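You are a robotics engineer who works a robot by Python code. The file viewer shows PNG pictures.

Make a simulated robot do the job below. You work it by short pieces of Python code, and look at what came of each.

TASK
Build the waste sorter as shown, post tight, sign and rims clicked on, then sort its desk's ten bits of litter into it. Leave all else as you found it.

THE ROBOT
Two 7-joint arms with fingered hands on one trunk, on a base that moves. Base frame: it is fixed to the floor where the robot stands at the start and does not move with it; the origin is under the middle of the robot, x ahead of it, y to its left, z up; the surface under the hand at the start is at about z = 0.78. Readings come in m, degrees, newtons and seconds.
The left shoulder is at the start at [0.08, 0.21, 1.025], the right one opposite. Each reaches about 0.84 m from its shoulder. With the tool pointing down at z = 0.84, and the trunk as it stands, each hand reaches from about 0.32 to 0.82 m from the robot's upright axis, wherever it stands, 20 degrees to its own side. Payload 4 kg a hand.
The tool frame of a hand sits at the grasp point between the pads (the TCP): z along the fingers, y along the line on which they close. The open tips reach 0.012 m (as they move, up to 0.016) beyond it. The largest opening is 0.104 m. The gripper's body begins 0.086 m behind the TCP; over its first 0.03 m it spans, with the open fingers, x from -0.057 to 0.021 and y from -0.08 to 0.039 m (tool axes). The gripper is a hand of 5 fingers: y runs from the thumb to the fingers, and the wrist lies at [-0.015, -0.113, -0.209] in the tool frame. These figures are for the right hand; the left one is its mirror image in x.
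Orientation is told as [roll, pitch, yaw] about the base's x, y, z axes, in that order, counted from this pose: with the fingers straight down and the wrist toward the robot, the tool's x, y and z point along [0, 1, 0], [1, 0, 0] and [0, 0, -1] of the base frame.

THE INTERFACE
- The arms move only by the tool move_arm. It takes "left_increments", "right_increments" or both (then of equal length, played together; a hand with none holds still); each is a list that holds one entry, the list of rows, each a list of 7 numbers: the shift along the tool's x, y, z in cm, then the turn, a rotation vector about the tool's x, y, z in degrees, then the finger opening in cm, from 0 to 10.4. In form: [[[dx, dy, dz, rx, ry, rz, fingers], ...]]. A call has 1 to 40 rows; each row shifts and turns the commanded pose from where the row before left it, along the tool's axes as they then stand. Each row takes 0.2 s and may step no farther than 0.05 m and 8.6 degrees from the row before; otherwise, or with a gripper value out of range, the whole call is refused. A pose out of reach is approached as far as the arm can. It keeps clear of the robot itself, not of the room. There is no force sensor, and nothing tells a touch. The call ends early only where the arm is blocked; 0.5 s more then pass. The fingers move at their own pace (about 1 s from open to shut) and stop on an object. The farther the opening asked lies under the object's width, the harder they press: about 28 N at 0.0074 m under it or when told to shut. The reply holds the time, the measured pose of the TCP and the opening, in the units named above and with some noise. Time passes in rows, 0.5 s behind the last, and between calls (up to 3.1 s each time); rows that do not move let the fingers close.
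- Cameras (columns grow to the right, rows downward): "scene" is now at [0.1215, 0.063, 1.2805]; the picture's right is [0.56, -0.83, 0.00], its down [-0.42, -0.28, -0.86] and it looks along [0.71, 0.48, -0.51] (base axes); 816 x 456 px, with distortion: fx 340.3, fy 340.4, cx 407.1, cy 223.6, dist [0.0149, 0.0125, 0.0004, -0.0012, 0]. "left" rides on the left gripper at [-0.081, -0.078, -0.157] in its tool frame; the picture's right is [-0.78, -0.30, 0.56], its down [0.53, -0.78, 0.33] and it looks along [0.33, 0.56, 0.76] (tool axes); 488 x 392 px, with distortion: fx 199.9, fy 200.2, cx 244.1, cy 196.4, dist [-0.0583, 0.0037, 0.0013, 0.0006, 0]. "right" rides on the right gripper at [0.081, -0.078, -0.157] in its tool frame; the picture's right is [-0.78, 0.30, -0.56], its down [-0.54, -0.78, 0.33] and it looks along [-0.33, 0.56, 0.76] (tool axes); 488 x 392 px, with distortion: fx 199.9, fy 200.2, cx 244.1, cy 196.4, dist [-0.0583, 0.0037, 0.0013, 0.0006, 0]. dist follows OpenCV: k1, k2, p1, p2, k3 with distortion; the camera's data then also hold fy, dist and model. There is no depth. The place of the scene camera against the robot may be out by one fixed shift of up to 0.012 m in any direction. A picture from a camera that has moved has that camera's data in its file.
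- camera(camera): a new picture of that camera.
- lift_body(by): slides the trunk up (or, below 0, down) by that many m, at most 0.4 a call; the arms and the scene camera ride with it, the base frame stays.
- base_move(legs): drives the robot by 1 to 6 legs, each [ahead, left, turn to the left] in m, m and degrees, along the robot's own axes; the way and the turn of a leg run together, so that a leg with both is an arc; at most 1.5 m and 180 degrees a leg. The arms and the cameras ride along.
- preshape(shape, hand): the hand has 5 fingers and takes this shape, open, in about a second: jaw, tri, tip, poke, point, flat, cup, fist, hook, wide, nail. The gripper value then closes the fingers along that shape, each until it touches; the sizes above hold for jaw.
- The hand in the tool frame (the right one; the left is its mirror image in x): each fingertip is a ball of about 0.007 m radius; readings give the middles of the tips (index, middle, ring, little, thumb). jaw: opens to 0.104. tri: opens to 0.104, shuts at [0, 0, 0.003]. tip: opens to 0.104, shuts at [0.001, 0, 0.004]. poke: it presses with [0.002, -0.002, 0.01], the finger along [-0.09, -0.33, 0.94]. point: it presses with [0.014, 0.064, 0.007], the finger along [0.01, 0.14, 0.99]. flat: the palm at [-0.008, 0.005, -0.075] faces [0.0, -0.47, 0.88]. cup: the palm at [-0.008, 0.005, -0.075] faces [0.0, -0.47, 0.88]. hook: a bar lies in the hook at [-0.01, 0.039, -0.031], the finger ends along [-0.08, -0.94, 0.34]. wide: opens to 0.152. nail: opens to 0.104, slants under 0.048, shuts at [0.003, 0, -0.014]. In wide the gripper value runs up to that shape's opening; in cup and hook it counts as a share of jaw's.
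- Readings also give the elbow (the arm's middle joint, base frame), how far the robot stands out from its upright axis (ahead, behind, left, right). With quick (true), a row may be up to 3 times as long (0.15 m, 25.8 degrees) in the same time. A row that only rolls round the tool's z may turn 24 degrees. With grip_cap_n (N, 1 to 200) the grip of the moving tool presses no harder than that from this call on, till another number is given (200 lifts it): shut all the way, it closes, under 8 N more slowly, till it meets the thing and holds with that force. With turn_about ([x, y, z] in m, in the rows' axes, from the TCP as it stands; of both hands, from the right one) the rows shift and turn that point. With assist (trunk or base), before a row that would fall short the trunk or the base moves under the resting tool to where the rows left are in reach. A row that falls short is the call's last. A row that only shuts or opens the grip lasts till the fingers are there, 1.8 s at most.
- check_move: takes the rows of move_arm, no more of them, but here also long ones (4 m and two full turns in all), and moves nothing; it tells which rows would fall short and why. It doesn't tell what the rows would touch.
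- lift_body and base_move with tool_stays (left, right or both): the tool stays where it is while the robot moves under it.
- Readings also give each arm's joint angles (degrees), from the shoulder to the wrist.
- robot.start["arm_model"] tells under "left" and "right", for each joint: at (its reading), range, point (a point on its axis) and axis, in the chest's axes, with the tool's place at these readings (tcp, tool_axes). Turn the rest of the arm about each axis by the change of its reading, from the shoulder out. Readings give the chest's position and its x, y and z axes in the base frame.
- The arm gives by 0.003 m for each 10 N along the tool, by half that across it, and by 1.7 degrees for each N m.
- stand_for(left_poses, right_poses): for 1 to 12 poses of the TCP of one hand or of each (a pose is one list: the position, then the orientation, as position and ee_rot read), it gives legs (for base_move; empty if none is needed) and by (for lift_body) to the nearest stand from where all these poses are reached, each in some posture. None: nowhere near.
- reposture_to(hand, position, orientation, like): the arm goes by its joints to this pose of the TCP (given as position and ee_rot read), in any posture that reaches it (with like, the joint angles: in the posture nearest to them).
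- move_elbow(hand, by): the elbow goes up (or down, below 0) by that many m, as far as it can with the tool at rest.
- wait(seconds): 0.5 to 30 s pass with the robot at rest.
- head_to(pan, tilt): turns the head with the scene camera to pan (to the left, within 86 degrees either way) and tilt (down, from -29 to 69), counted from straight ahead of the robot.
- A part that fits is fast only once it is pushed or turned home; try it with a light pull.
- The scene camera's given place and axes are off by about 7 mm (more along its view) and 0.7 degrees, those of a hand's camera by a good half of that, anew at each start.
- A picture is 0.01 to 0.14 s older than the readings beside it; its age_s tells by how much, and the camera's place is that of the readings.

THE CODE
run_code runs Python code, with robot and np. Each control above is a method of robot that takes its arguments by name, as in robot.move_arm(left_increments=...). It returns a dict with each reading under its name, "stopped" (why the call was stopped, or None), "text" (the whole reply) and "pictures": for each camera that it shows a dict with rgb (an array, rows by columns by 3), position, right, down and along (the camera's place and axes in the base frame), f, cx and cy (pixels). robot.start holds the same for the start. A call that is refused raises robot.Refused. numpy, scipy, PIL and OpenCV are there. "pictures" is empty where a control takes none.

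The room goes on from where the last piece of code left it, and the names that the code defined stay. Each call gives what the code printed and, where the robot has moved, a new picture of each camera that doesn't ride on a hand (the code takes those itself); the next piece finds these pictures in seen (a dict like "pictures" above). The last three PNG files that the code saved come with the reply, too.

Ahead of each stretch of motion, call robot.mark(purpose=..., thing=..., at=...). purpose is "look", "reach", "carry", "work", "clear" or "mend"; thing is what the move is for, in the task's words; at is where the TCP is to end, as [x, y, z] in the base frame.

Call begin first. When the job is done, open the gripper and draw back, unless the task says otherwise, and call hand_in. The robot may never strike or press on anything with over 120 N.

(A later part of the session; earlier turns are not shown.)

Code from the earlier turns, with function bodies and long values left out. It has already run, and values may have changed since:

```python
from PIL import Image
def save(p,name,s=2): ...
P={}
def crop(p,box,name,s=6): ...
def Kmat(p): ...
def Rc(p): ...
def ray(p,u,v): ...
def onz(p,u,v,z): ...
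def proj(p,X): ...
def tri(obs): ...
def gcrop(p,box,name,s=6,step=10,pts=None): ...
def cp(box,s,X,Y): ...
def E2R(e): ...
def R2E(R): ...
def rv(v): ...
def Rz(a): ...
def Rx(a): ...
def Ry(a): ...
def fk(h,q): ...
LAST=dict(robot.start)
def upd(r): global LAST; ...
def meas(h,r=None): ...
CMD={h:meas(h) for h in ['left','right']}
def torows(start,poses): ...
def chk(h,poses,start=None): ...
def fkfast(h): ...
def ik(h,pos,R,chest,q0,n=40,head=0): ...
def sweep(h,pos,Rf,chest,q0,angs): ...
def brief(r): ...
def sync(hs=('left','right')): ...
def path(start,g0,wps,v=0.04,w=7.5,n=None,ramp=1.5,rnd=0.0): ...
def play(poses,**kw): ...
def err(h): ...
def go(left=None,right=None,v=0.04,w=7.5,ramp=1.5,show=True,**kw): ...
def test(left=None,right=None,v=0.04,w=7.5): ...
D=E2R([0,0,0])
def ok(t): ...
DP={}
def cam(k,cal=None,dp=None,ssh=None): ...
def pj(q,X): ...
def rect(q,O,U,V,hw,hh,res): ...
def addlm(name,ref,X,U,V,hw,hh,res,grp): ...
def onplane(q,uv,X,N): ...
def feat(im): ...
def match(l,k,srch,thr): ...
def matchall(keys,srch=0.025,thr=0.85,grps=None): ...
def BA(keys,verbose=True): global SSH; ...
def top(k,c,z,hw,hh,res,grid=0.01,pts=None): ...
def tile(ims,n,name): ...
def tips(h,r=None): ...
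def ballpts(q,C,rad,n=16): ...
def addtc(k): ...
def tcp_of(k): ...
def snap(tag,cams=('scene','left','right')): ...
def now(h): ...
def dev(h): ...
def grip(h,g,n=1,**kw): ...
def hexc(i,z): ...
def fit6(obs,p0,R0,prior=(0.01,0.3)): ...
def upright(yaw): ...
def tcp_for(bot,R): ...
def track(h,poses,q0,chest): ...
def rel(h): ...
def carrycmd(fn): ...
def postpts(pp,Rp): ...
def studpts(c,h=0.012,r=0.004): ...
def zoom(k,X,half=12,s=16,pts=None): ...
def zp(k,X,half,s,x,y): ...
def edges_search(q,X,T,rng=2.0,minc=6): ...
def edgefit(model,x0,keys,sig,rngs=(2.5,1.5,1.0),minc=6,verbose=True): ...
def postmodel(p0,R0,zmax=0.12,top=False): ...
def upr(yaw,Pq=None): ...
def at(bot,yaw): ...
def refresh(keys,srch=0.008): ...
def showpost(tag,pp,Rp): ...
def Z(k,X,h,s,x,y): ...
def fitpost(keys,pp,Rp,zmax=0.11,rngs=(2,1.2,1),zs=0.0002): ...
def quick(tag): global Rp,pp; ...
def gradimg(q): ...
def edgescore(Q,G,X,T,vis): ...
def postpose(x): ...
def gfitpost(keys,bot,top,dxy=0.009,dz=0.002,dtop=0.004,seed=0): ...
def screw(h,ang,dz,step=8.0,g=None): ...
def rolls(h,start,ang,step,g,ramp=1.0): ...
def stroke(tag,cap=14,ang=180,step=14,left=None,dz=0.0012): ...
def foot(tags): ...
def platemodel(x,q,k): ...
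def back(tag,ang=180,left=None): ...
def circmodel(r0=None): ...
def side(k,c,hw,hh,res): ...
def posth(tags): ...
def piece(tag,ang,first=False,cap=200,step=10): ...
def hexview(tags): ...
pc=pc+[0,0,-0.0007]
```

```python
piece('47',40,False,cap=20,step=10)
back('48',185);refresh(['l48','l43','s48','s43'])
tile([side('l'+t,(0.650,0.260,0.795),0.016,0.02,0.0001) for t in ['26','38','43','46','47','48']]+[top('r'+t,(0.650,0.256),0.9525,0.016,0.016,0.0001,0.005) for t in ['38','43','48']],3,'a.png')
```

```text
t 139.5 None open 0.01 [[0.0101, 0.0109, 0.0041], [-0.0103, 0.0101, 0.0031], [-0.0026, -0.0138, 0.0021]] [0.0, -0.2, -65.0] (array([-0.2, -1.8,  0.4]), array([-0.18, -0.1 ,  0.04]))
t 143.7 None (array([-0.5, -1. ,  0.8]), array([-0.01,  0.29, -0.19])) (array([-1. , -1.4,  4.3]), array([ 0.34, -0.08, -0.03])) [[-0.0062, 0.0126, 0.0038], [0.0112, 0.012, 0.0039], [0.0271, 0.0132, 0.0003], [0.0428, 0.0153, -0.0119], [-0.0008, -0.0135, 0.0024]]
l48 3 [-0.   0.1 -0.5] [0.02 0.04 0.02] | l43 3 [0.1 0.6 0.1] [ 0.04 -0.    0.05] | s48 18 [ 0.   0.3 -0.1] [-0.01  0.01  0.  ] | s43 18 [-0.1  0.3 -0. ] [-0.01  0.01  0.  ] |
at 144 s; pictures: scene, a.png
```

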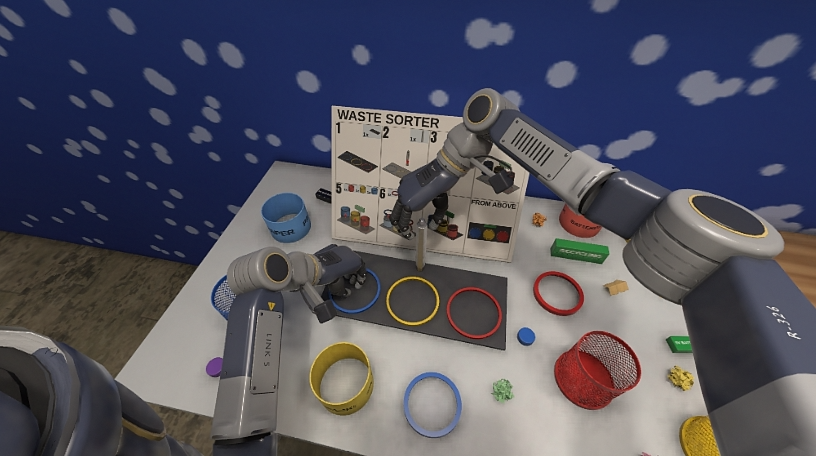

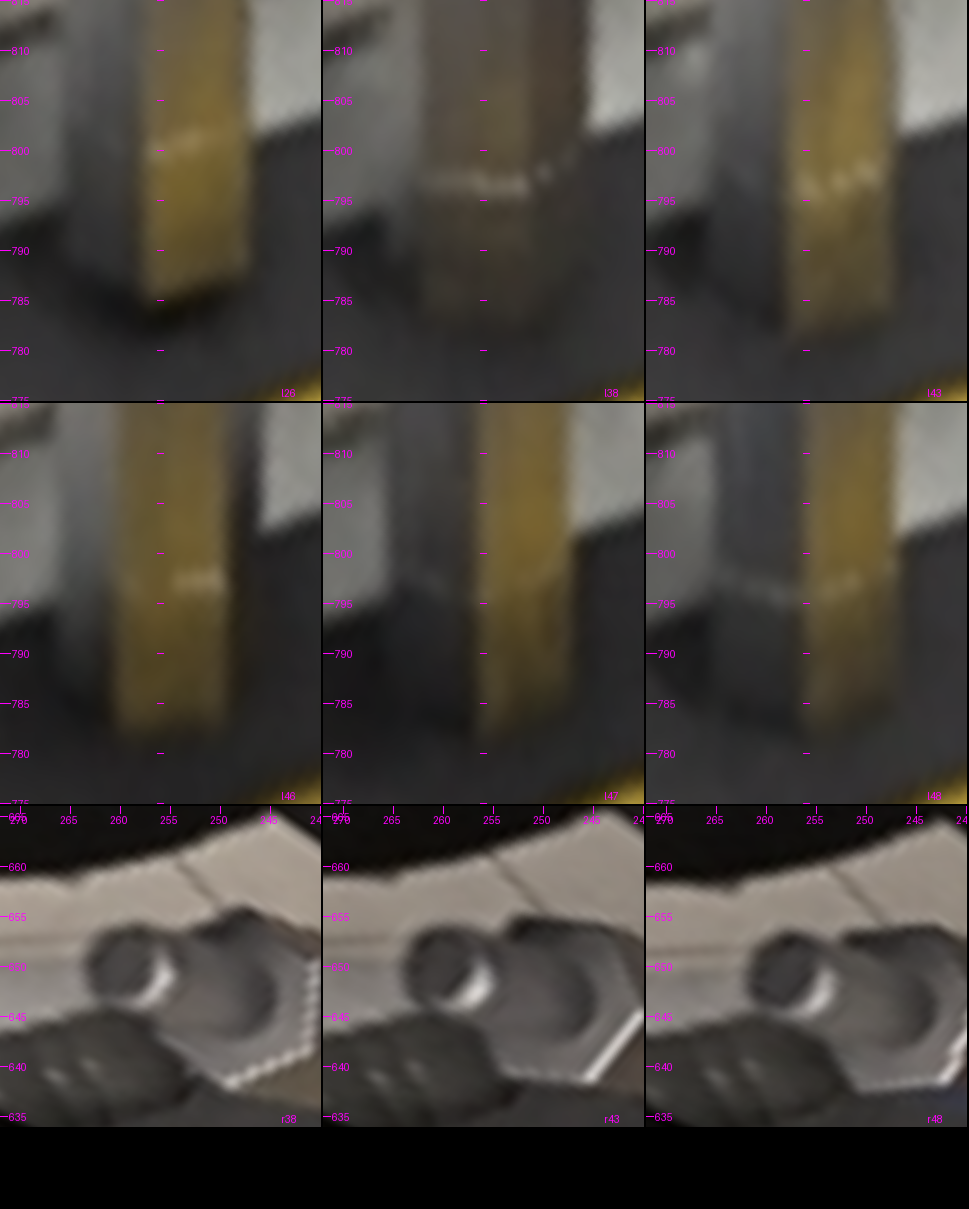

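```python
pc=pc+[0,0,-0.0006]
piece('49',45,True,cap=20,step=10)
piece('50',40,False,cap=20,step=10)
hexview(['48','49','50'])
```

```text
t 147.2 None open 0.0098 [[0.0096, 0.0102, 0.0031], [-0.01, 0.0094, 0.0039], [-0.0042, -0.0138, 0.0023]] [0.0, -0.1, 75.0] (array([0.9, 0.2, 0.3]), array([ 0.02, -0.07,  0.04]))
t 148.7 None open 0.0074 [[0.0102, 0.0085, 0.0027], [-0.01, 0.0094, 0.0039], [-0.0107, -0.0101, 0.0]] [0.2, 0.1, 35.3] (array([-0.5, -1.5,  0.1]), array([0.14, 0.21, 0.4 ]))
at 149 s; pictures: scene, a.png
```

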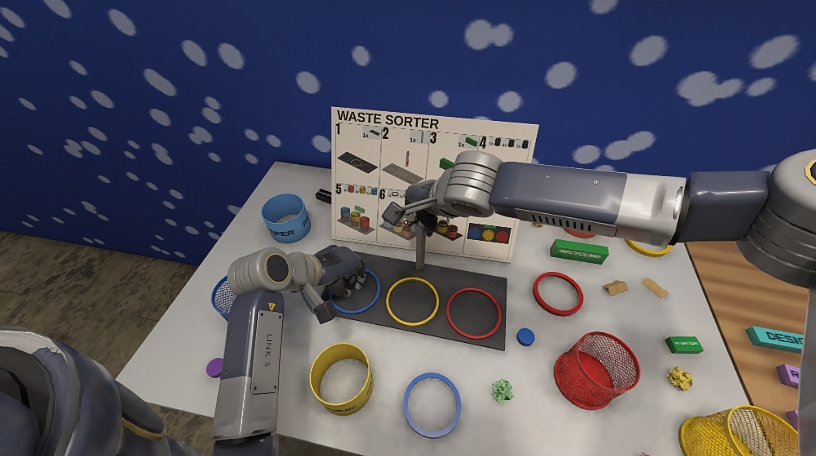

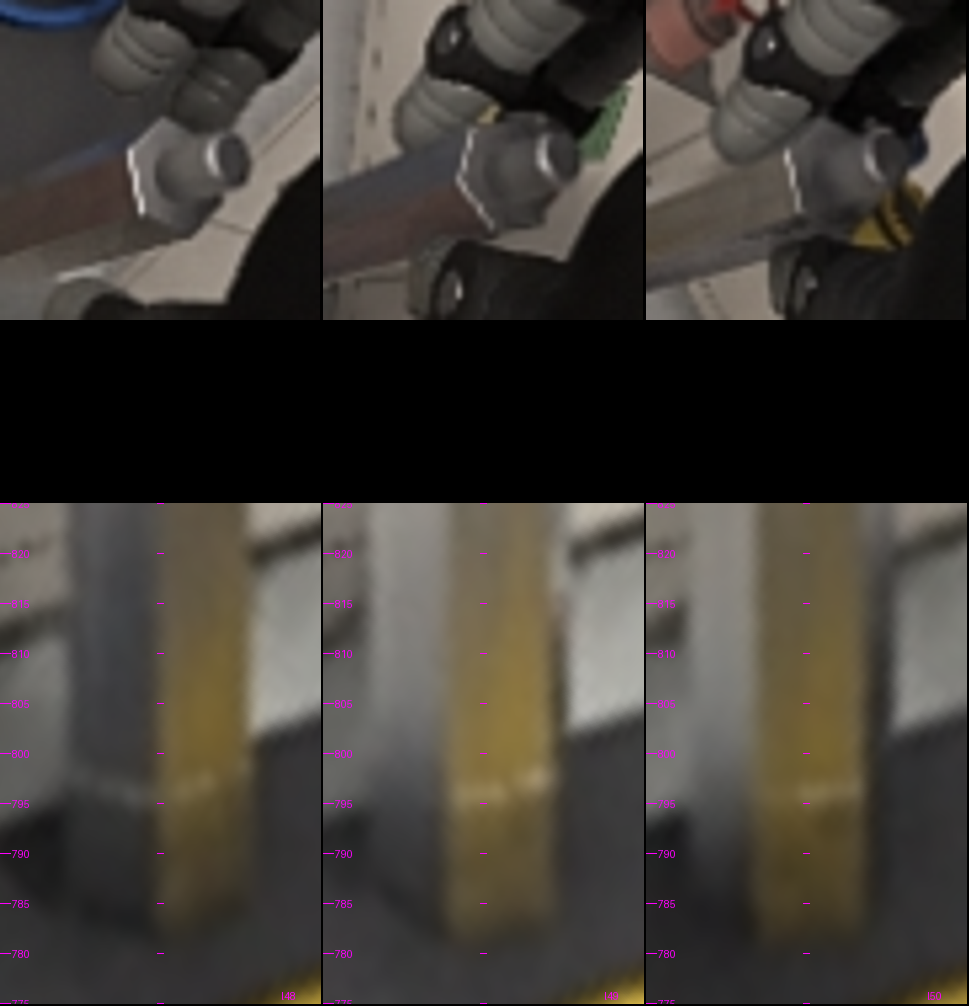

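```python
play({'right':[(CMD['right'][0],CMD['right'][1],2.8),(pc+[0,0,0.0],E2R([0,0,38]),3.0)]},grip_cap_n=200)
snap('51');DP['l51']=DP['l48']
piece('52',30,True,cap=200,step=6)
hexview(['50','51','52'])
```

```text
t 153.0 None open 0.008 [[0.0123, 0.0079, 0.0034], [-0.0038, 0.0128, 0.0041], [-0.0043, -0.0135, 0.0018]] [-0.3, -0.1, 7.8] (array([ 1.6, -2.4,  2.5]), array([-0.34, -0.15, -0.21]))
at 153 s; pictures: scene, a.png
```

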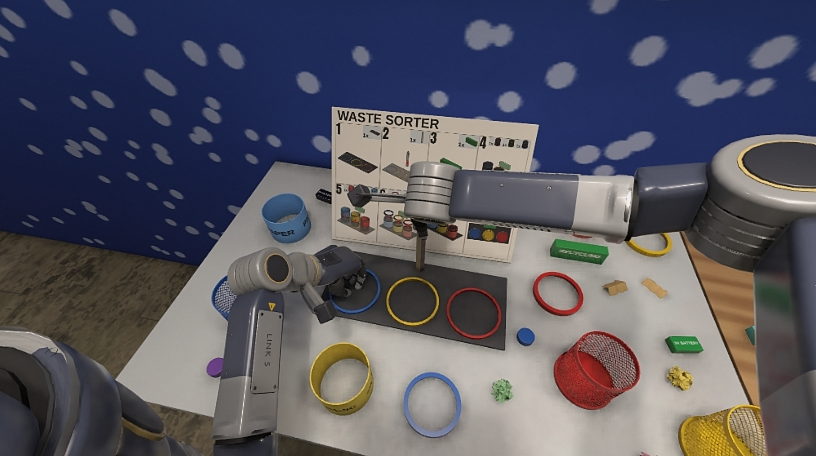

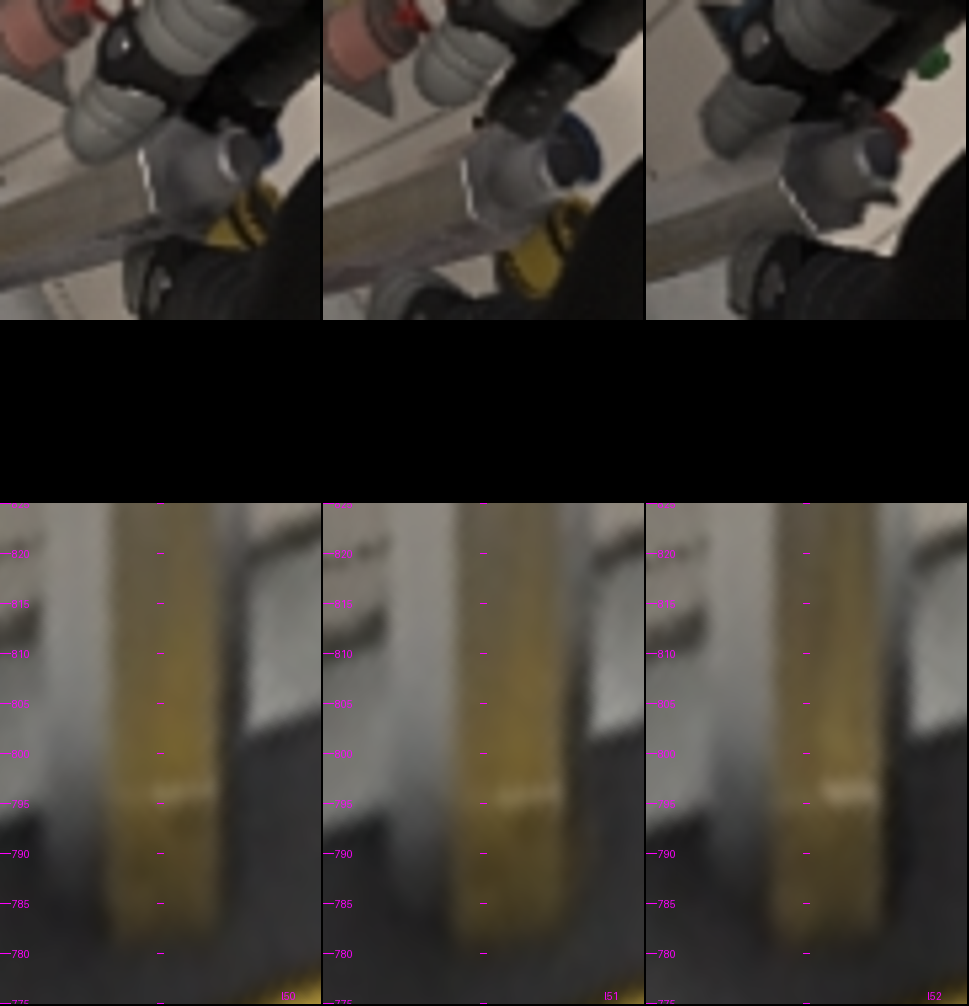

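```python
piece('53',25,False,cap=200,step=6)
hexview(['51','52','53'])
```

```text
t 154.7 None open 0.0076 [[0.0115, 0.0087, 0.0027], [-0.0097, 0.0076, 0.0016], [-0.005, -0.0111, 0.0017]] [0.0, -0.3, -16.9] (array([-1.7, -3.3,  1.2]), array([-0.02, -0.13,  0.01]))
at 155 s; pictures: scene, a.png
```

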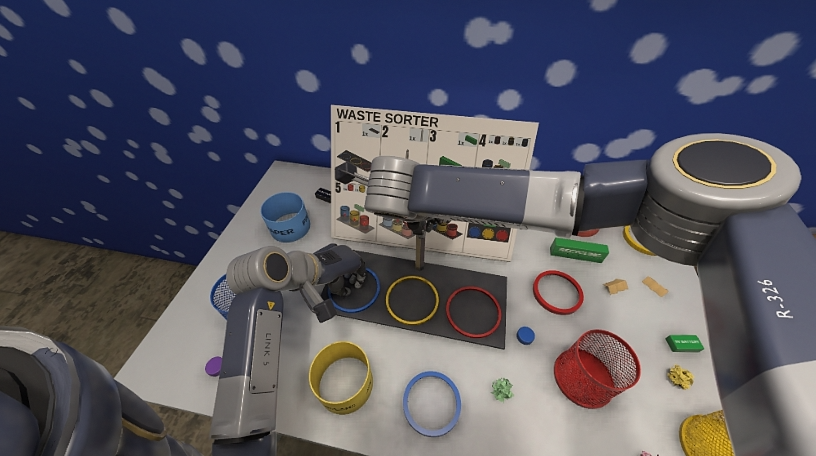

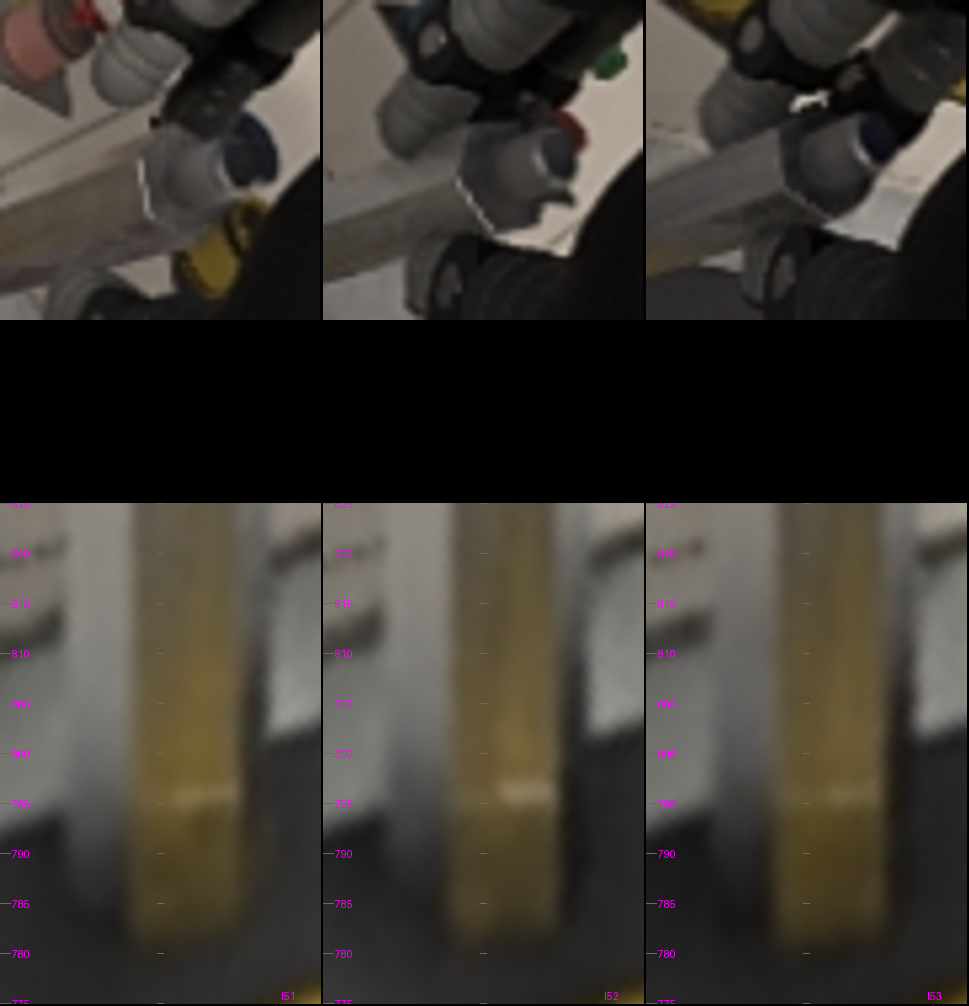

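```python
def RS(psi,beta=70): return Rz(psi)@Rx(beta)@D
pcs=np.array([0.650,0.2597,0.917])
p0,R0_=CMD['right']
ps=[(pc,R0_,3.2)]+path((pc,R0_),3.2,[(pcs,RS(-7),3.6)])
ps2=[(pcs,RS(a),0) for a in np.arange(-7,-48,-5)]
print(robot.check_move(right_increments=[torows(CMD['right'],ps+ps2)])['text'].split('\n')[0])
tr=track('right',ps+ps2,LAST['right_joint angles'],np.array(LAST['chest position']))
for q,e,pts in tr[::4]+tr[-1:]: print(q.round(),round(e,4),pts[3],pts[5])
```

```text
every row is in reach
[  -7.   88. -103.   72.   55.  -84.  103.] 0.0001 [ 0.5045 -0.0124  1.2001] [0.5373 0.2789 1.1329]
[  10.   83. -103.   90.   41.  -64.  118.] 0.0 [ 0.4946 -0.1036  1.1721] [0.5211 0.1893 1.109 ]
[  30.   65. -104.   95.    9.  -36.  132.] 0.0 [ 0.4332 -0.1829  1.0806] [0.5119 0.1037 1.0345]
[  39.   47. -100.   89.   -9.  -15.  136.] 0.0 [ 0.363  -0.1862  1.0004] [0.5128 0.0733 0.9745]
[ 35.  25. -89.  94. -31. -37. 137.] 0.0001 [ 0.2968 -0.1192  0.9313] [0.4573 0.1314 0.9745]
[  9.  22. -73.  90. -48. -64. 152.] 0.0 [ 0.3076 -0.067   0.9235] [0.4251 0.205  0.9745]
[  9.  22. -73.  90. -48. -64. 152.] 0.0 [ 0.3076 -0.067   0.9235] [0.4251 0.205  0.9745]
at 155 s; pictures: scene
```

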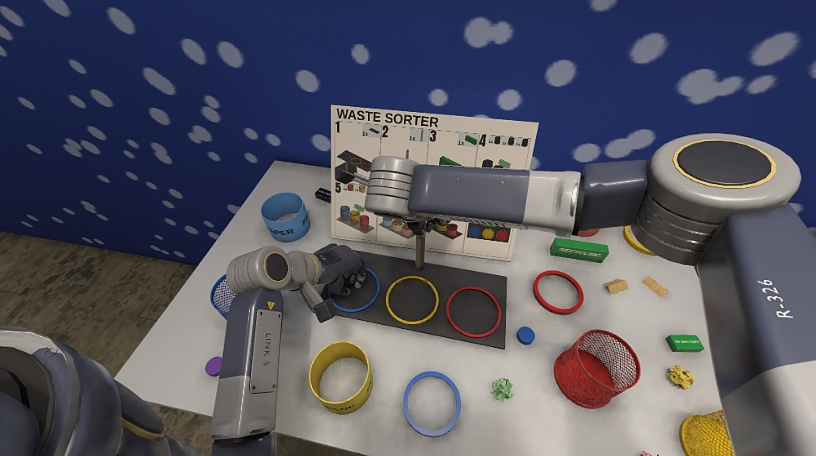

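```python
BETA=65
ps=[(pc,R0_,3.2)]+path((pc,R0_),3.2,[(pcs,RS(-8,BETA),3.6)])
robot.mark(purpose="work", thing="post", at=[float(x) for x in pcs])
r=play({'right':ps});brief(r);print(dev('right'))
snap('54');refresh(['l54','s54'])
pt,Rt=tcp_of('r54');print('post axis at tcp height, in tool',Rt.T@(np.array([0.650,0.2597,pt[2]])-pt))
pp,Rp=gfitpost(['r54','l54','s54'],[0.650,0.260,0.7868],[0.650,0.260],dxy=0.003,dz=0.001)
showpost('54',pp,Rp);save(P['r54'],'b.png')
```

```text
t 158.4 stopped None | base [0.122, 0.1818, -0.4] chest z 1.2047
  left [0.566, 0.3879, 0.8015] [0.3, -4.8, -29.9] open 0.0104 jaw q [68.9, -1.3, -51.5, 105.4, -150.7, 75.2, 132.4] elb [0.1865, 0.3791, 0.9026]
  right [0.65, 0.2592, 0.9185] [65.0, -0.1, -8.1] open 0.0362 tri q [37.4, 51.8, -102.5, 92.5, -6.6, -22.5, 136.5] elb [0.3802, -0.1881, 1.0234]
  * right joints allow a turn about the tool's z of [160.0, -340.0]
(array([ 0.8, -0.6,  1. ]), array([-0.04, -0.16, -0.15]))
l54 5 [0.1 1.4 0.1] [ 0.06 -0.    0.09] | s54 25 [-0.1  0.2 -0. ] [-0.01  0.   -0.  ] | 
post axis at tcp height, in tool [ 0.0002 -0.0008  0.0004]
post foot-stud mm [  1.2  -0.1 -12.7] axis [ 0.002 -0.003  1.   ] roll 10.6 score 339
at 158 s; pictures: scene, a.png, b.png
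```

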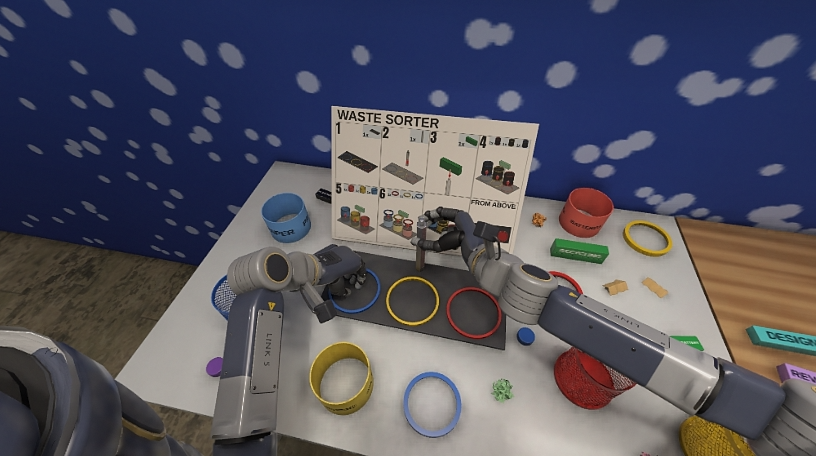

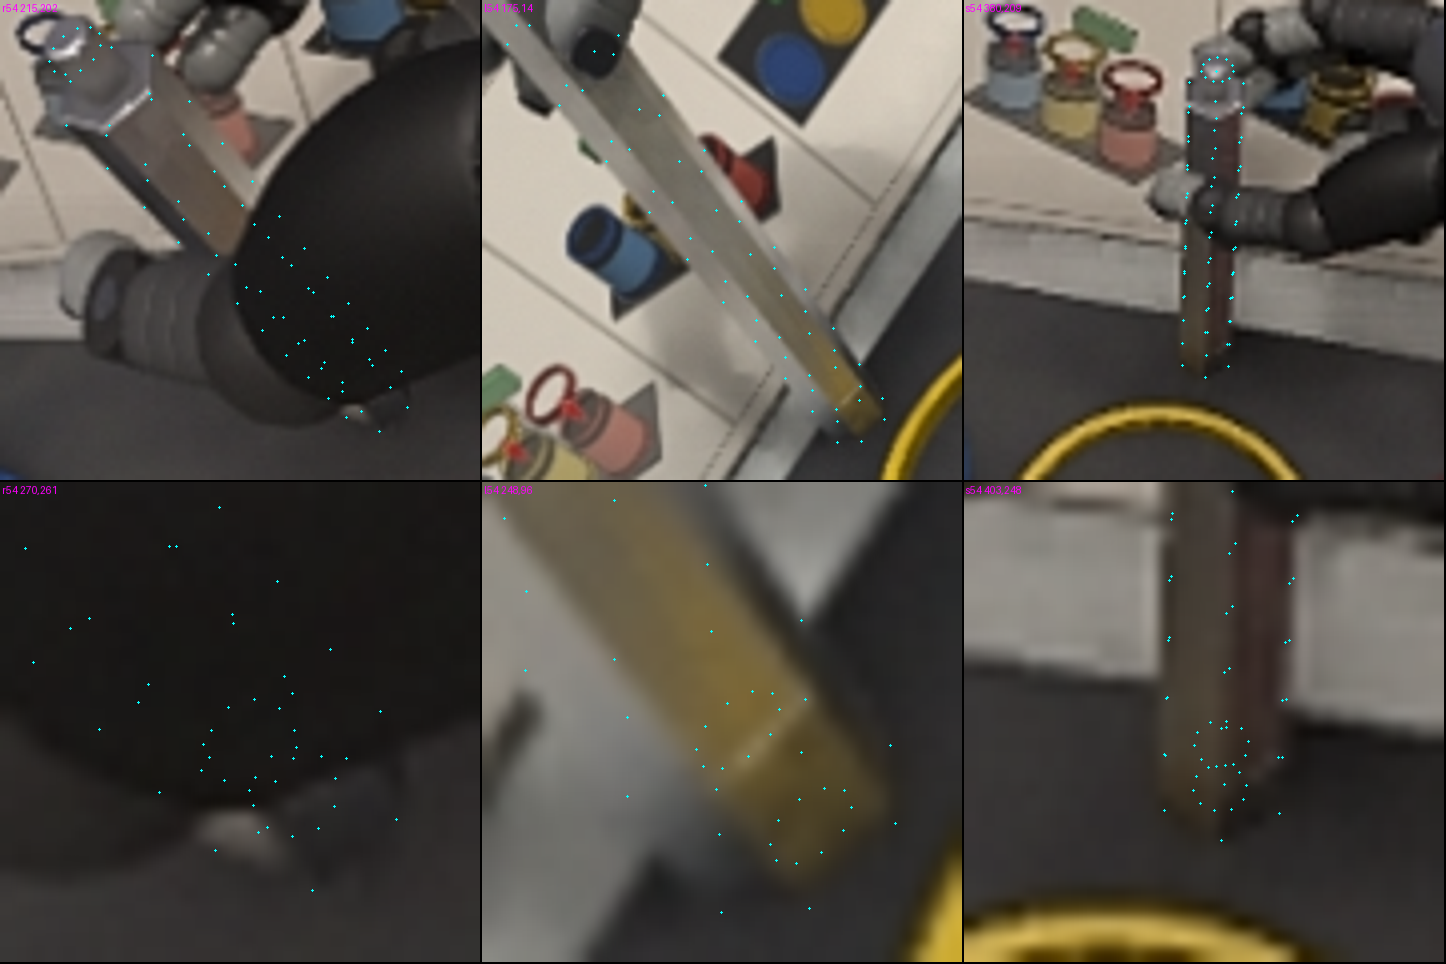

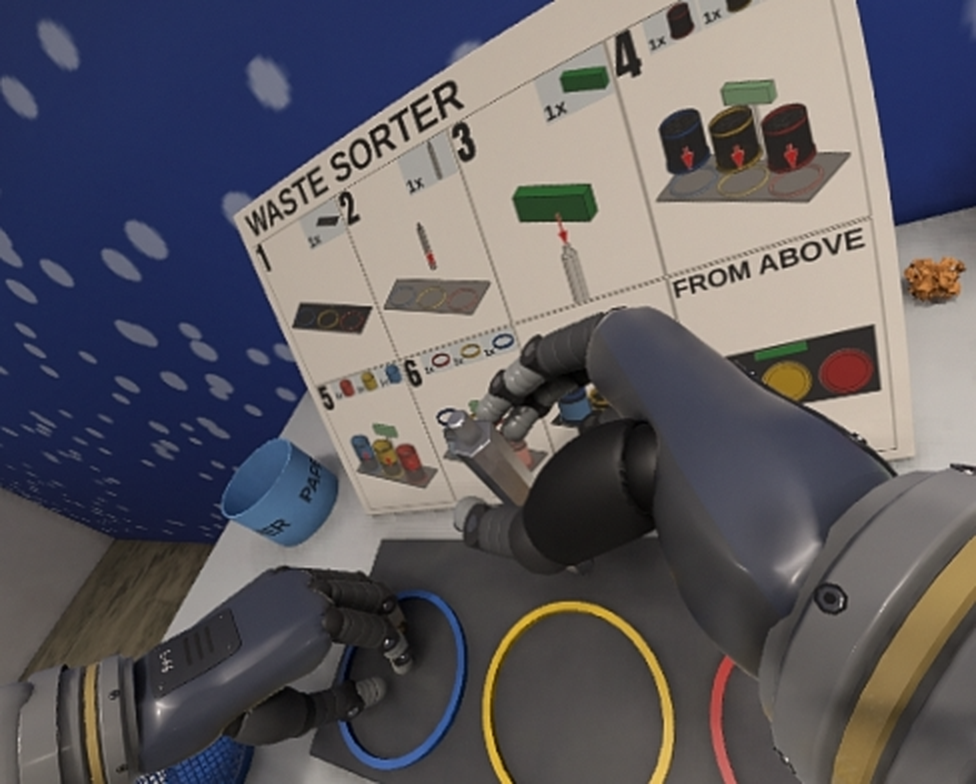

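```python
AX=np.array([0.6503,0.2597,0])
p1=np.array([0.6495,0.2572,0.917]);R1=RS(-8,BETA)
play({'right':[(p1,R1,2.4),(p1,R1,0.0)]},grip_cap_n=200);print(LAST['right_opening'],LAST['right_fingertips'],dev('right'))
snap('55');DP['l55']=DP['l54']
r=play({'right':screw('right',-25,0,step=5)});print(r['stopped'],r['right_opening'],r['right_fingertips'],dev('right'))
snap('56');DP['l56']=DP['l54']
def hexview2(tags):
    tile([np.array(Image.fromarray(P['r'+t]['rgb']).crop((210,195,280,265)).resize((320,320),Image.BICUBIC)) for t in tags]+[side('l'+t,(0.650,0.260,0.80),0.016,0.025,0.0001) for t in tags],len(tags),'a.png')
hexview2(['54','55','56'])
```

```text
0.0133 [[0.0067, 0.0139, 0.0042], [-0.0132, 0.0119, 0.0025], [-0.0239, -0.0068, -0.061], [-0.0365, -0.0075, -0.067], [-0.0012, -0.0131, 0.0019]] (array([0.6, 2.1, 3.8]), array([ 0.01, -0.26,  0.01]))
None 0.0116 [[0.0079, 0.0147, 0.0046], [-0.009, 0.0151, 0.0059], [-0.0259, -0.0034, -0.0664], [-0.0371, -0.005, -0.0704], [-0.0023, -0.0106, 0.001]] (array([-2.8,  0.2,  2.5]), array([0.02, 0.04, 0.39]))
at 162 s; pictures: scene, a.png
```

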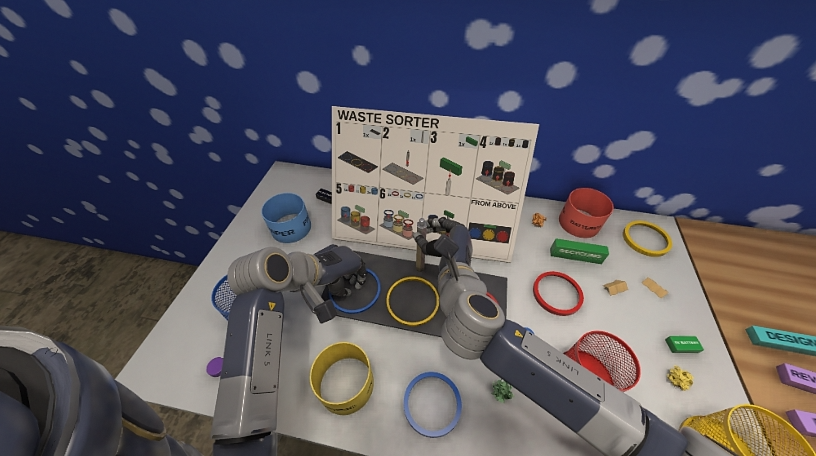

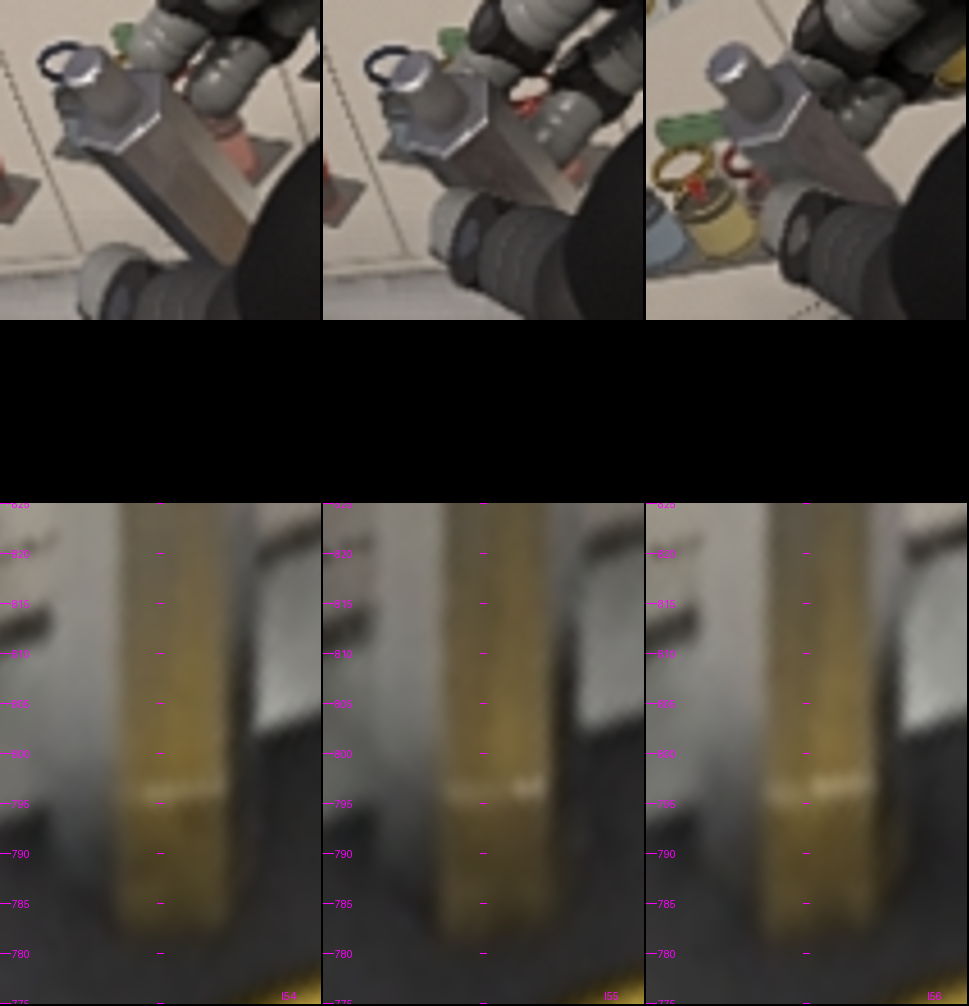

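```python
ps=screw('right',-15,0,step=4)
x=robot.check_move(right_increments=[torows(CMD['right'],ps)])['text'].split('\n')[0];print(x)
if ok(x):
    r=play({'right':ps});print(r['stopped'],r['right_opening'],r['right_fingertips'],dev('right'),r['right_elbow'])
    snap('57');DP['l57']=DP['l54'];hexview2(['55','56','57'])
```

```text
every row is in reach
None 0.0128 [[0.0111, 0.0141, 0.0037], [-0.0095, 0.0145, 0.0047], [-0.0259, -0.0034, -0.0664], [-0.0371, -0.005, -0.0704], [-0.0023, -0.0106, 0.001]] (array([-1.6, -0.4,  1.9]), array([0.11, 0.32, 0.75])) [0.3376, -0.0756, 0.9432]
at 163 s; pictures: scene, a.png
```

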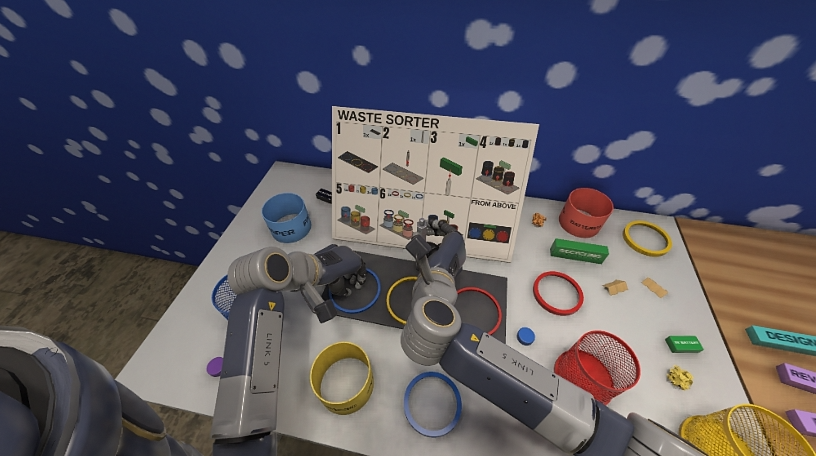

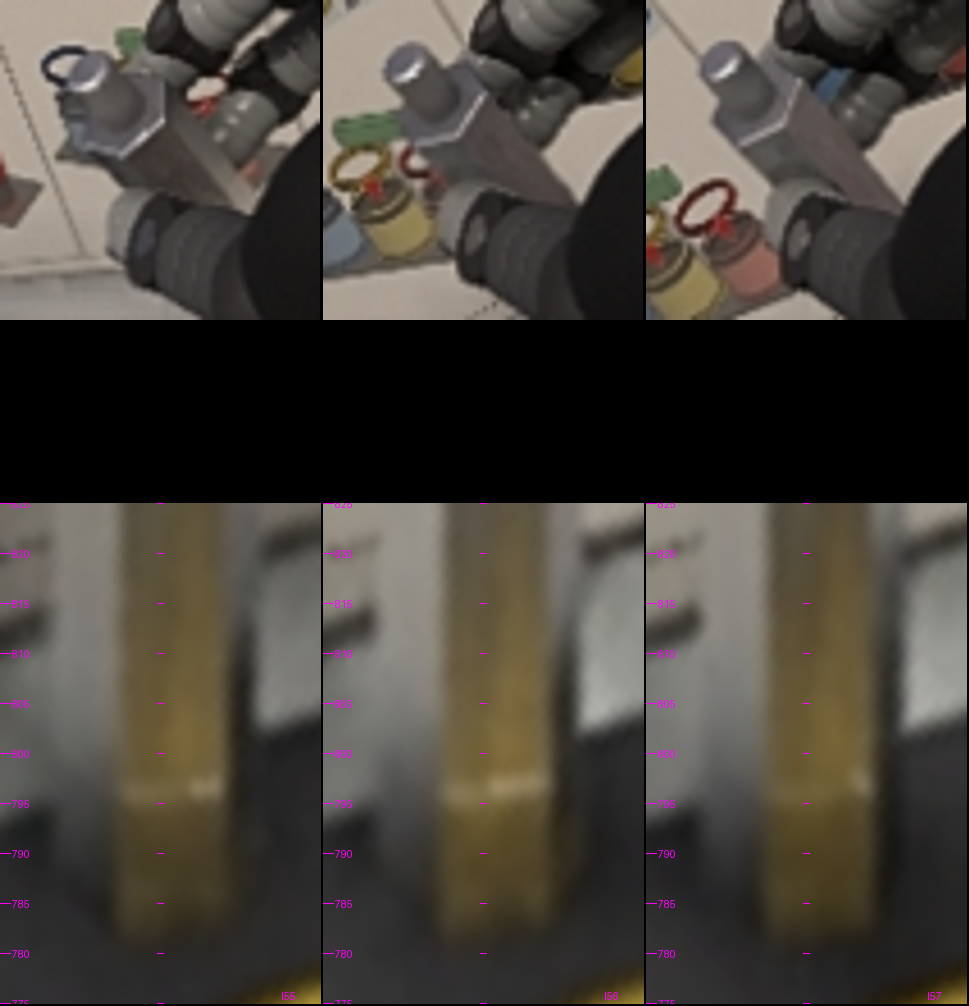

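```python
ZT=0.7838
def boxmodel(z0=None):
    def m(x,q,k):
        cx,cy,a,hx,hy,H=x[:6];zb=ZT if len(x)<7 else x[6];R=Rz(a);C=np.array([cx,cy,zb+H/2]);h=np.array([hx,hy,H/2]);c=R.T@(q['position']-C)
        X=[];T=[];V=[]
        for ax in range(3):
            o=[i for i in range(3) if i!=ax]
            for s1 in(-1,1):
                for s2 in(-1,1):
                    v=(c[o[0]]*s1>h[o[0]]+.004) or (c[o[1]]*s2>h[o[1]]+.004)
                    for t in np.linspace(-.75,.75,12 if ax==1 else 4):
                        p=np.zeros(3);p[ax]=t*h[ax];p[o[0]]=s1*h[o[0]];p[o[1]]=s2*h[o[1]];X.append(p);T.append(np.eye(3)[ax]);V.append(v)
        return C+np.array(X)@R.T,np.array(T)@R.T,np.array(V)
    return m
def showfit(model,x,keys,C,size,name='a.png',n=3):
    ims=[]
    for k in keys:
        q=cam(k);X,T,V=model(x,q,k);d=np.linalg.norm(np.array(C)-q['position']);half=int(size/d*q['f']*1.15)+3
        ims.append(zoom(k,np.array(C),half,max(1,int(230/half)),X[V]))
    tile(ims,n,name)
ks=['s1','s2','s10','r3','r9','l4','l2','r27']
refresh(['r27'])
SG=edgefit(boxmodel(),[0.75,-0.082,0,0.011,0.055,0.035],ks,[.005,.005,5,.003,.005,.005],rngs=(4,3,2,1.2),minc=12)
showfit(boxmodel(),SG,ks,[SG[0],SG[1],0.8],0.07,n=4)
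```

```text
r27 7 [-0.7  1.5 -0.1] [-0.03  0.04  0.01] | 
fit [ 0.7578 -0.0812  0.5879  0.0127  0.0546  0.0353] sd [0.0001 0.0001 0.1565 0.0001 0.0001 0.0001] {'s1': (43, 0.16), 's2': (58, 0.15), 's10': (56, 0.25), 'r3': (58, 0.32), 'r9': (52, 0.22), 'l4': (52, 0.3), 'l2': (57, 0.22), 'r27': (54, 0.2)}
at 163 s; pictures: a.png
```

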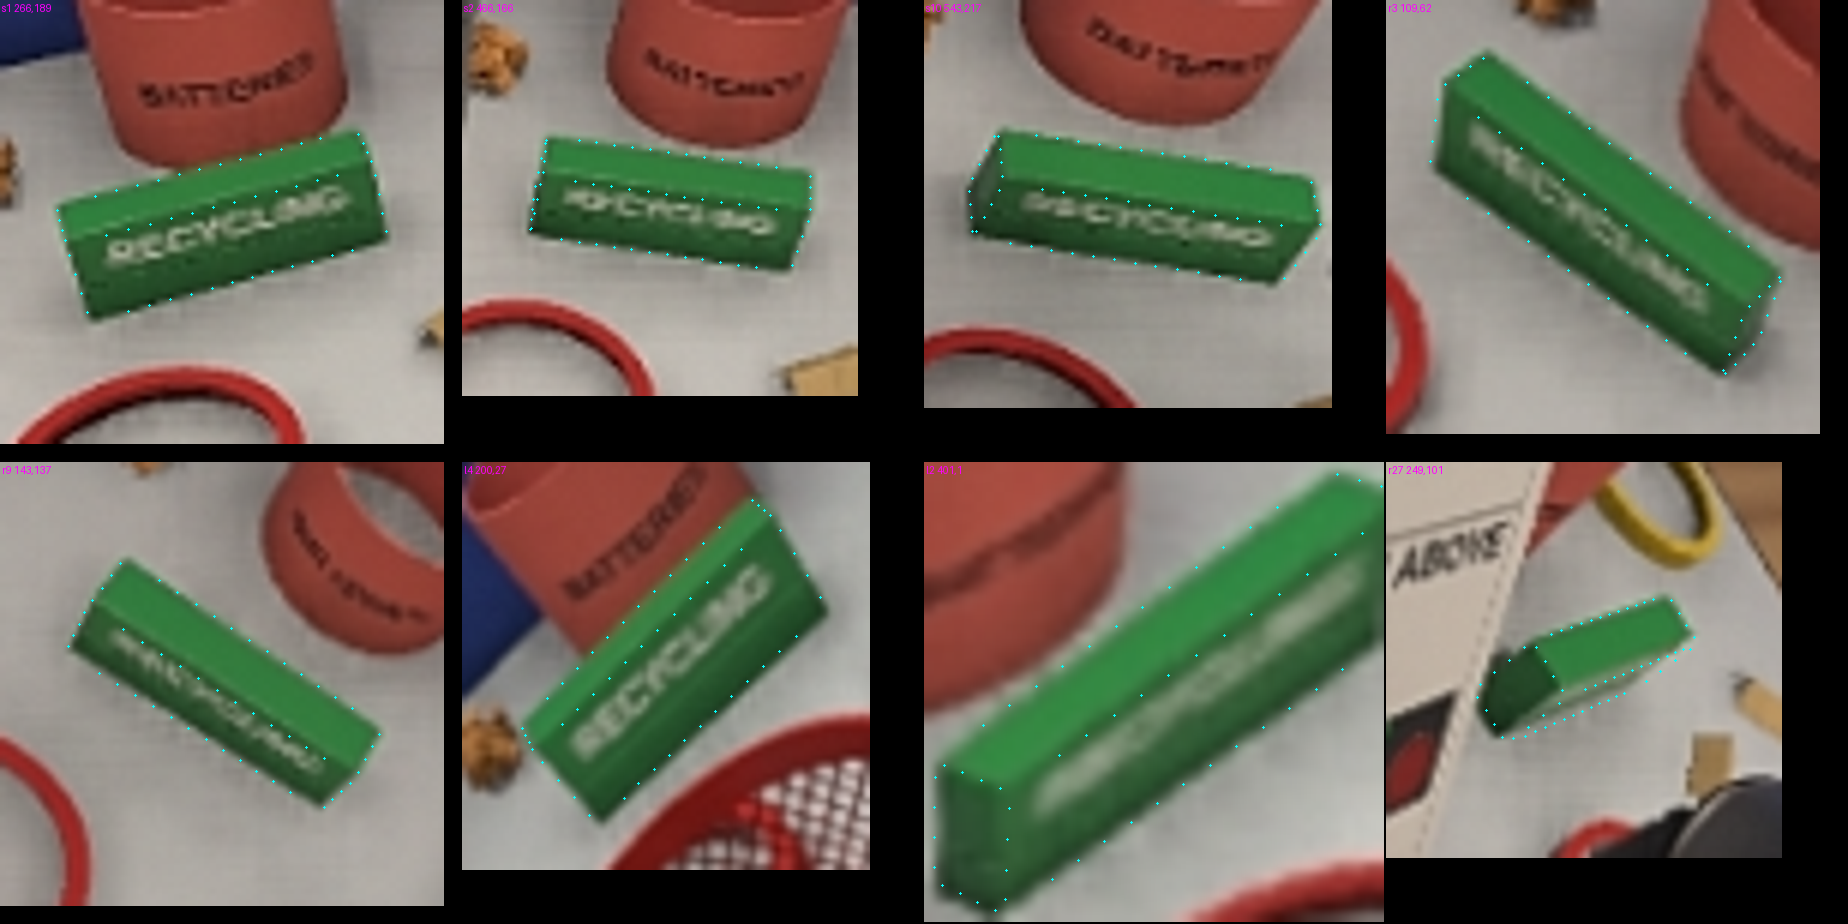

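```python
TH=np.linspace(0,2*np.pi,48,endpoint=False);CS=np.c_[np.cos(TH),np.sin(TH),0*TH];TN=np.c_[-np.sin(TH),np.cos(TH),0*TH]
def ringmodel(spec):
    """spec(x)-> list of (radius,z,which) ; which: 'all','far','near' as seen from the camera"""
    def m(x,q,k):
        C=np.array([x[0],x[1],0]);d=(q['position']-C)[:2];X=[];V=[]
        for r,z,w in spec(x):
            X.append(C+CS*r+[0,0,z]);s=CS[:,:2]@d-r
            V.append(np.ones(48,bool) if w=='all' else (s>0.01 if w=='near' else s<-0.01))
        return np.concatenate(X),np.tile(TN,(len(X),1)),np.concatenate(V)
    return m
# x: cx,cy,Rout,H,Rin
sleeveM=ringmodel(lambda x:[(x[2],ZT+x[3],'far'),(x[2],ZT,'near'),(x[2],ZT+x[3],'near')])
rimM=ringmodel(lambda x:[(x[2],ZT+x[3],'far'),(x[2],ZT,'near'),(x[4],ZT+x[3],'near')])
baskM=ringmodel(lambda x:[(x[2],ZT+x[3],'far'),(x[4],ZT,'near')])
seatM=ringmodel(lambda x:[(x[2],x[3],'far'),(x[4],x[3],'near')])
OB={}
for n,M,x0,ks in [('ysl',sleeveM,[0.388,0.339,0.045,0.07],['s0','s3','s10','l0','l2','r13','r26']),
                  ('bsl',sleeveM,[0.712,0.593,0.045,0.07],['s0','s3','s10','r2','r10','r54']),
                  ('rsl',sleeveM,[0.857,-0.099,0.045,0.07],['s1','s2','s10','r3','r9','l4']),
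                  ('brim',rimM,[0.388,0.185,0.048,0.01,0.039],['s0','s3','s10','l2','r0','r2','r13','r26']),
                  ('rrim',rimM,[0.648,-0.034,0.048,0.01,0.039],['s10','s13','r3','r9','l2','r2','l13']),
                  ('yrim',rimM,[0.835,-0.247,0.048,0.01,0.039],['s1','s2','s13','r3','r10']),
                  ('rb',baskM,[0.478,-0.062,0.041,0.10,0.045],['s1','s2','s13','l4','l7','r2','r10']),
                  ('yb',baskM,[0.413,-0.246,0.041,0.10,0.045],['s1','s2','r2','r0','l8','r3']),
                  ('bb',baskM,[0.478,0.553,0.041,0.10,0.045],['s2','s3','s13','l2','r13']),
                  ('sB',seatM,[0.564,0.383,0.052,0.792,0.046],['s0','s3','s13','l0','l2','l13','r0','r2']),
                  ('sY',seatM,[0.564,0.258,0.052,0.792,0.046],['s0','s3','s13','l0','l2','l13','r0','r2']),
                  ('sR',seatM,[0.565,0.134,0.052,0.792,0.046],['s3','s13','l0','l2','l13','r0','r2','r13'])]:
    print(n,end=' ');x=edgefit(M,np.array(x0),ks,[.006,.006,.004,.008,.004][:len(x0)],rngs=(5,3,2,1.2),minc=14);OB[n]=(M,x,ks)
def showobs(ns,name,nk=4):
    ims=[]
    for n in ns:
        M,x,ks=OB[n];C=np.array([x[0],x[1],ZT+(x[3]/2 if x[3]<.5 else 0)])
        for k in (ks[:1]+ks[-(nk-1):]):
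            q=cam(k);X,T,V=M(x,q,k);uv=pj(q,X);half=int(np.abs(uv-pj(q,C)).max()*1.1)+3
            ims.append(np.array(Image.fromarray(zoom(k,C,half,max(1,int(180/half)+1),X[V])).resize((360,360),Image.BICUBIC)))
    tile(ims,nk,name)
showobs(['rb','yb','bb'],'a.png');showobs(['ysl','bsl','rsl'],'b.png');showobs(['brim','rrim','yrim'],'c.png')
```

```text
ysl fit [0.387  0.3429 0.0468 0.0707] sd [0.     0.0001 0.     0.0001] {'s0': (68, 0.32), 's3': (69, 0.19), 's10': (65, 0.24), 'l0': (55, 0.2), 'l2': (57, 0.2), 'r13': (50, 0.33), 'r26': (53, 0.26)}
bsl fit [0.7024 0.5894 0.0457 0.0747] sd [0.0001 0.0002 0.0001 0.0001] {'s0': (69, 0.28), 's3': (71, 0.19), 's10': (68, 0.34), 'r2': (62, 0.19), 'r10': (58, 0.2), 'r54': (63, 0.44)}
rsl fit [ 0.8643 -0.1001  0.048   0.0725] sd [0.0002 0.0001 0.0001 0.0001] {'s1': (68, 0.3), 's2': (71, 0.19), 's10': (58, 0.32), 'r3': (68, 0.17), 'r9': (69, 0.1), 'l4': (59, 0.52)}
brim fit [0.3889 0.1894 0.0491 0.008  0.0413] sd [0.     0.     0.     0.0001 0.0001] {'s0': (67, 0.19), 's3': (69, 0.08), 's10': (62, 0.09), 'l2': (66, 0.18), 'r0': (50, 0.09), 'r2': (47, 0.09), 'r13': (64, 0.17), 'r26': (57, 0.3)}
rrim fit [ 0.6497 -0.0333  0.0494  0.008   0.041 ] sd [0.0001 0.0001 0.0001 0.0001 0.0001] {'s10': (70, 0.13), 's13': (70, 0.18), 'r3': (69, 0.17), 'r9': (65, 0.08), 'l2': (69, 0.19), 'r2': (67, 0.18), 'l13': (70, 0.2)}
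yrim fit [ 0.8351 -0.2438  0.0448  0.0115  0.0455] sd [0.0002 0.0002 0.0002 0.0003 0.0002] {'s1': (68, 0.32), 's2': (69, 0.24), 's13': (62, 0.28), 'r3': (68, 0.25), 'r10': (70, 0.26)}
rb fit [ 0.4843 -0.0651  0.045   0.0908  0.0487] sd [0.0001 0.0001 0.0001 0.0001 0.0001] {'s1': (45, 0.16), 's2': (48, 0.1), 's13': (47, 0.18), 'l4': (46, 0.36), 'l7': (41, 0.43), 'r2': (44, 0.17), 'r10': (44, 0.24)}
yb fit [ 0.4185 -0.2489  0.043   0.1019  0.0492] sd [0.0001 0.0001 0.0001 0.0002 0.0001] {'s1': (48, 0.07), 's2': (48, 0.07), 'r2': (39, 0.19), 'r0': (35, 0.08), 'l8': (47, 0.56), 'r3': (48, 0.08)}
bb fit [0.4762 0.5598 0.045  0.092  0.0483] sd [0.0001 0.0002 0.0002 0.0003 0.0002] {'s2': (45, 0.17), 's3': (46, 0.17), 's13': (46, 0.14), 'l2': (46, 0.21), 'r13': (41, 0.17)}
sB fit [0.5681 0.3849 0.0493 0.794  0.0538] sd [0.0001 0.0001 0.0001 0.0002 0.0001] {'s0': (47, 0.05), 's3': (47, 0.06), 's13': (46, 0.07), 'l0': (46, 0.08), 'l2': (46, 0.08), 'l13': (44, 0.08), 'r0': (47, 0.07), 'r2': (47, 0.07)}
sY fit [0.568  0.26   0.0491 0.7941 0.0492] sd [0.0001 0.     0.0001 0.0002 0.0001] {'s0': (47, 0.08), 's3': (47, 0.06), 's13': (48, 0.05), 'l0': (47, 0.07), 'l2': (47, 0.08), 'l13': (46, 0.07), 'r0': (46, 0.06), 'r2': (46, 0.06)}
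sR fit [0.5678 0.135  0.0494 0.7937 0.049 ] sd [0.0001 0.0001 0.0001 0.0001 0.0001] {'s3': (48, 0.07), 's13': (48, 0.07), 'l0': (47, 0.12), 'l2': (47, 0.06), 'l13': (47, 0.11), 'r0': (47, 0.06), 'r2': (47, 0.08), 'r13': (40, 0.08)}
at 163 s; pictures: a.png, b.png, c.png
```

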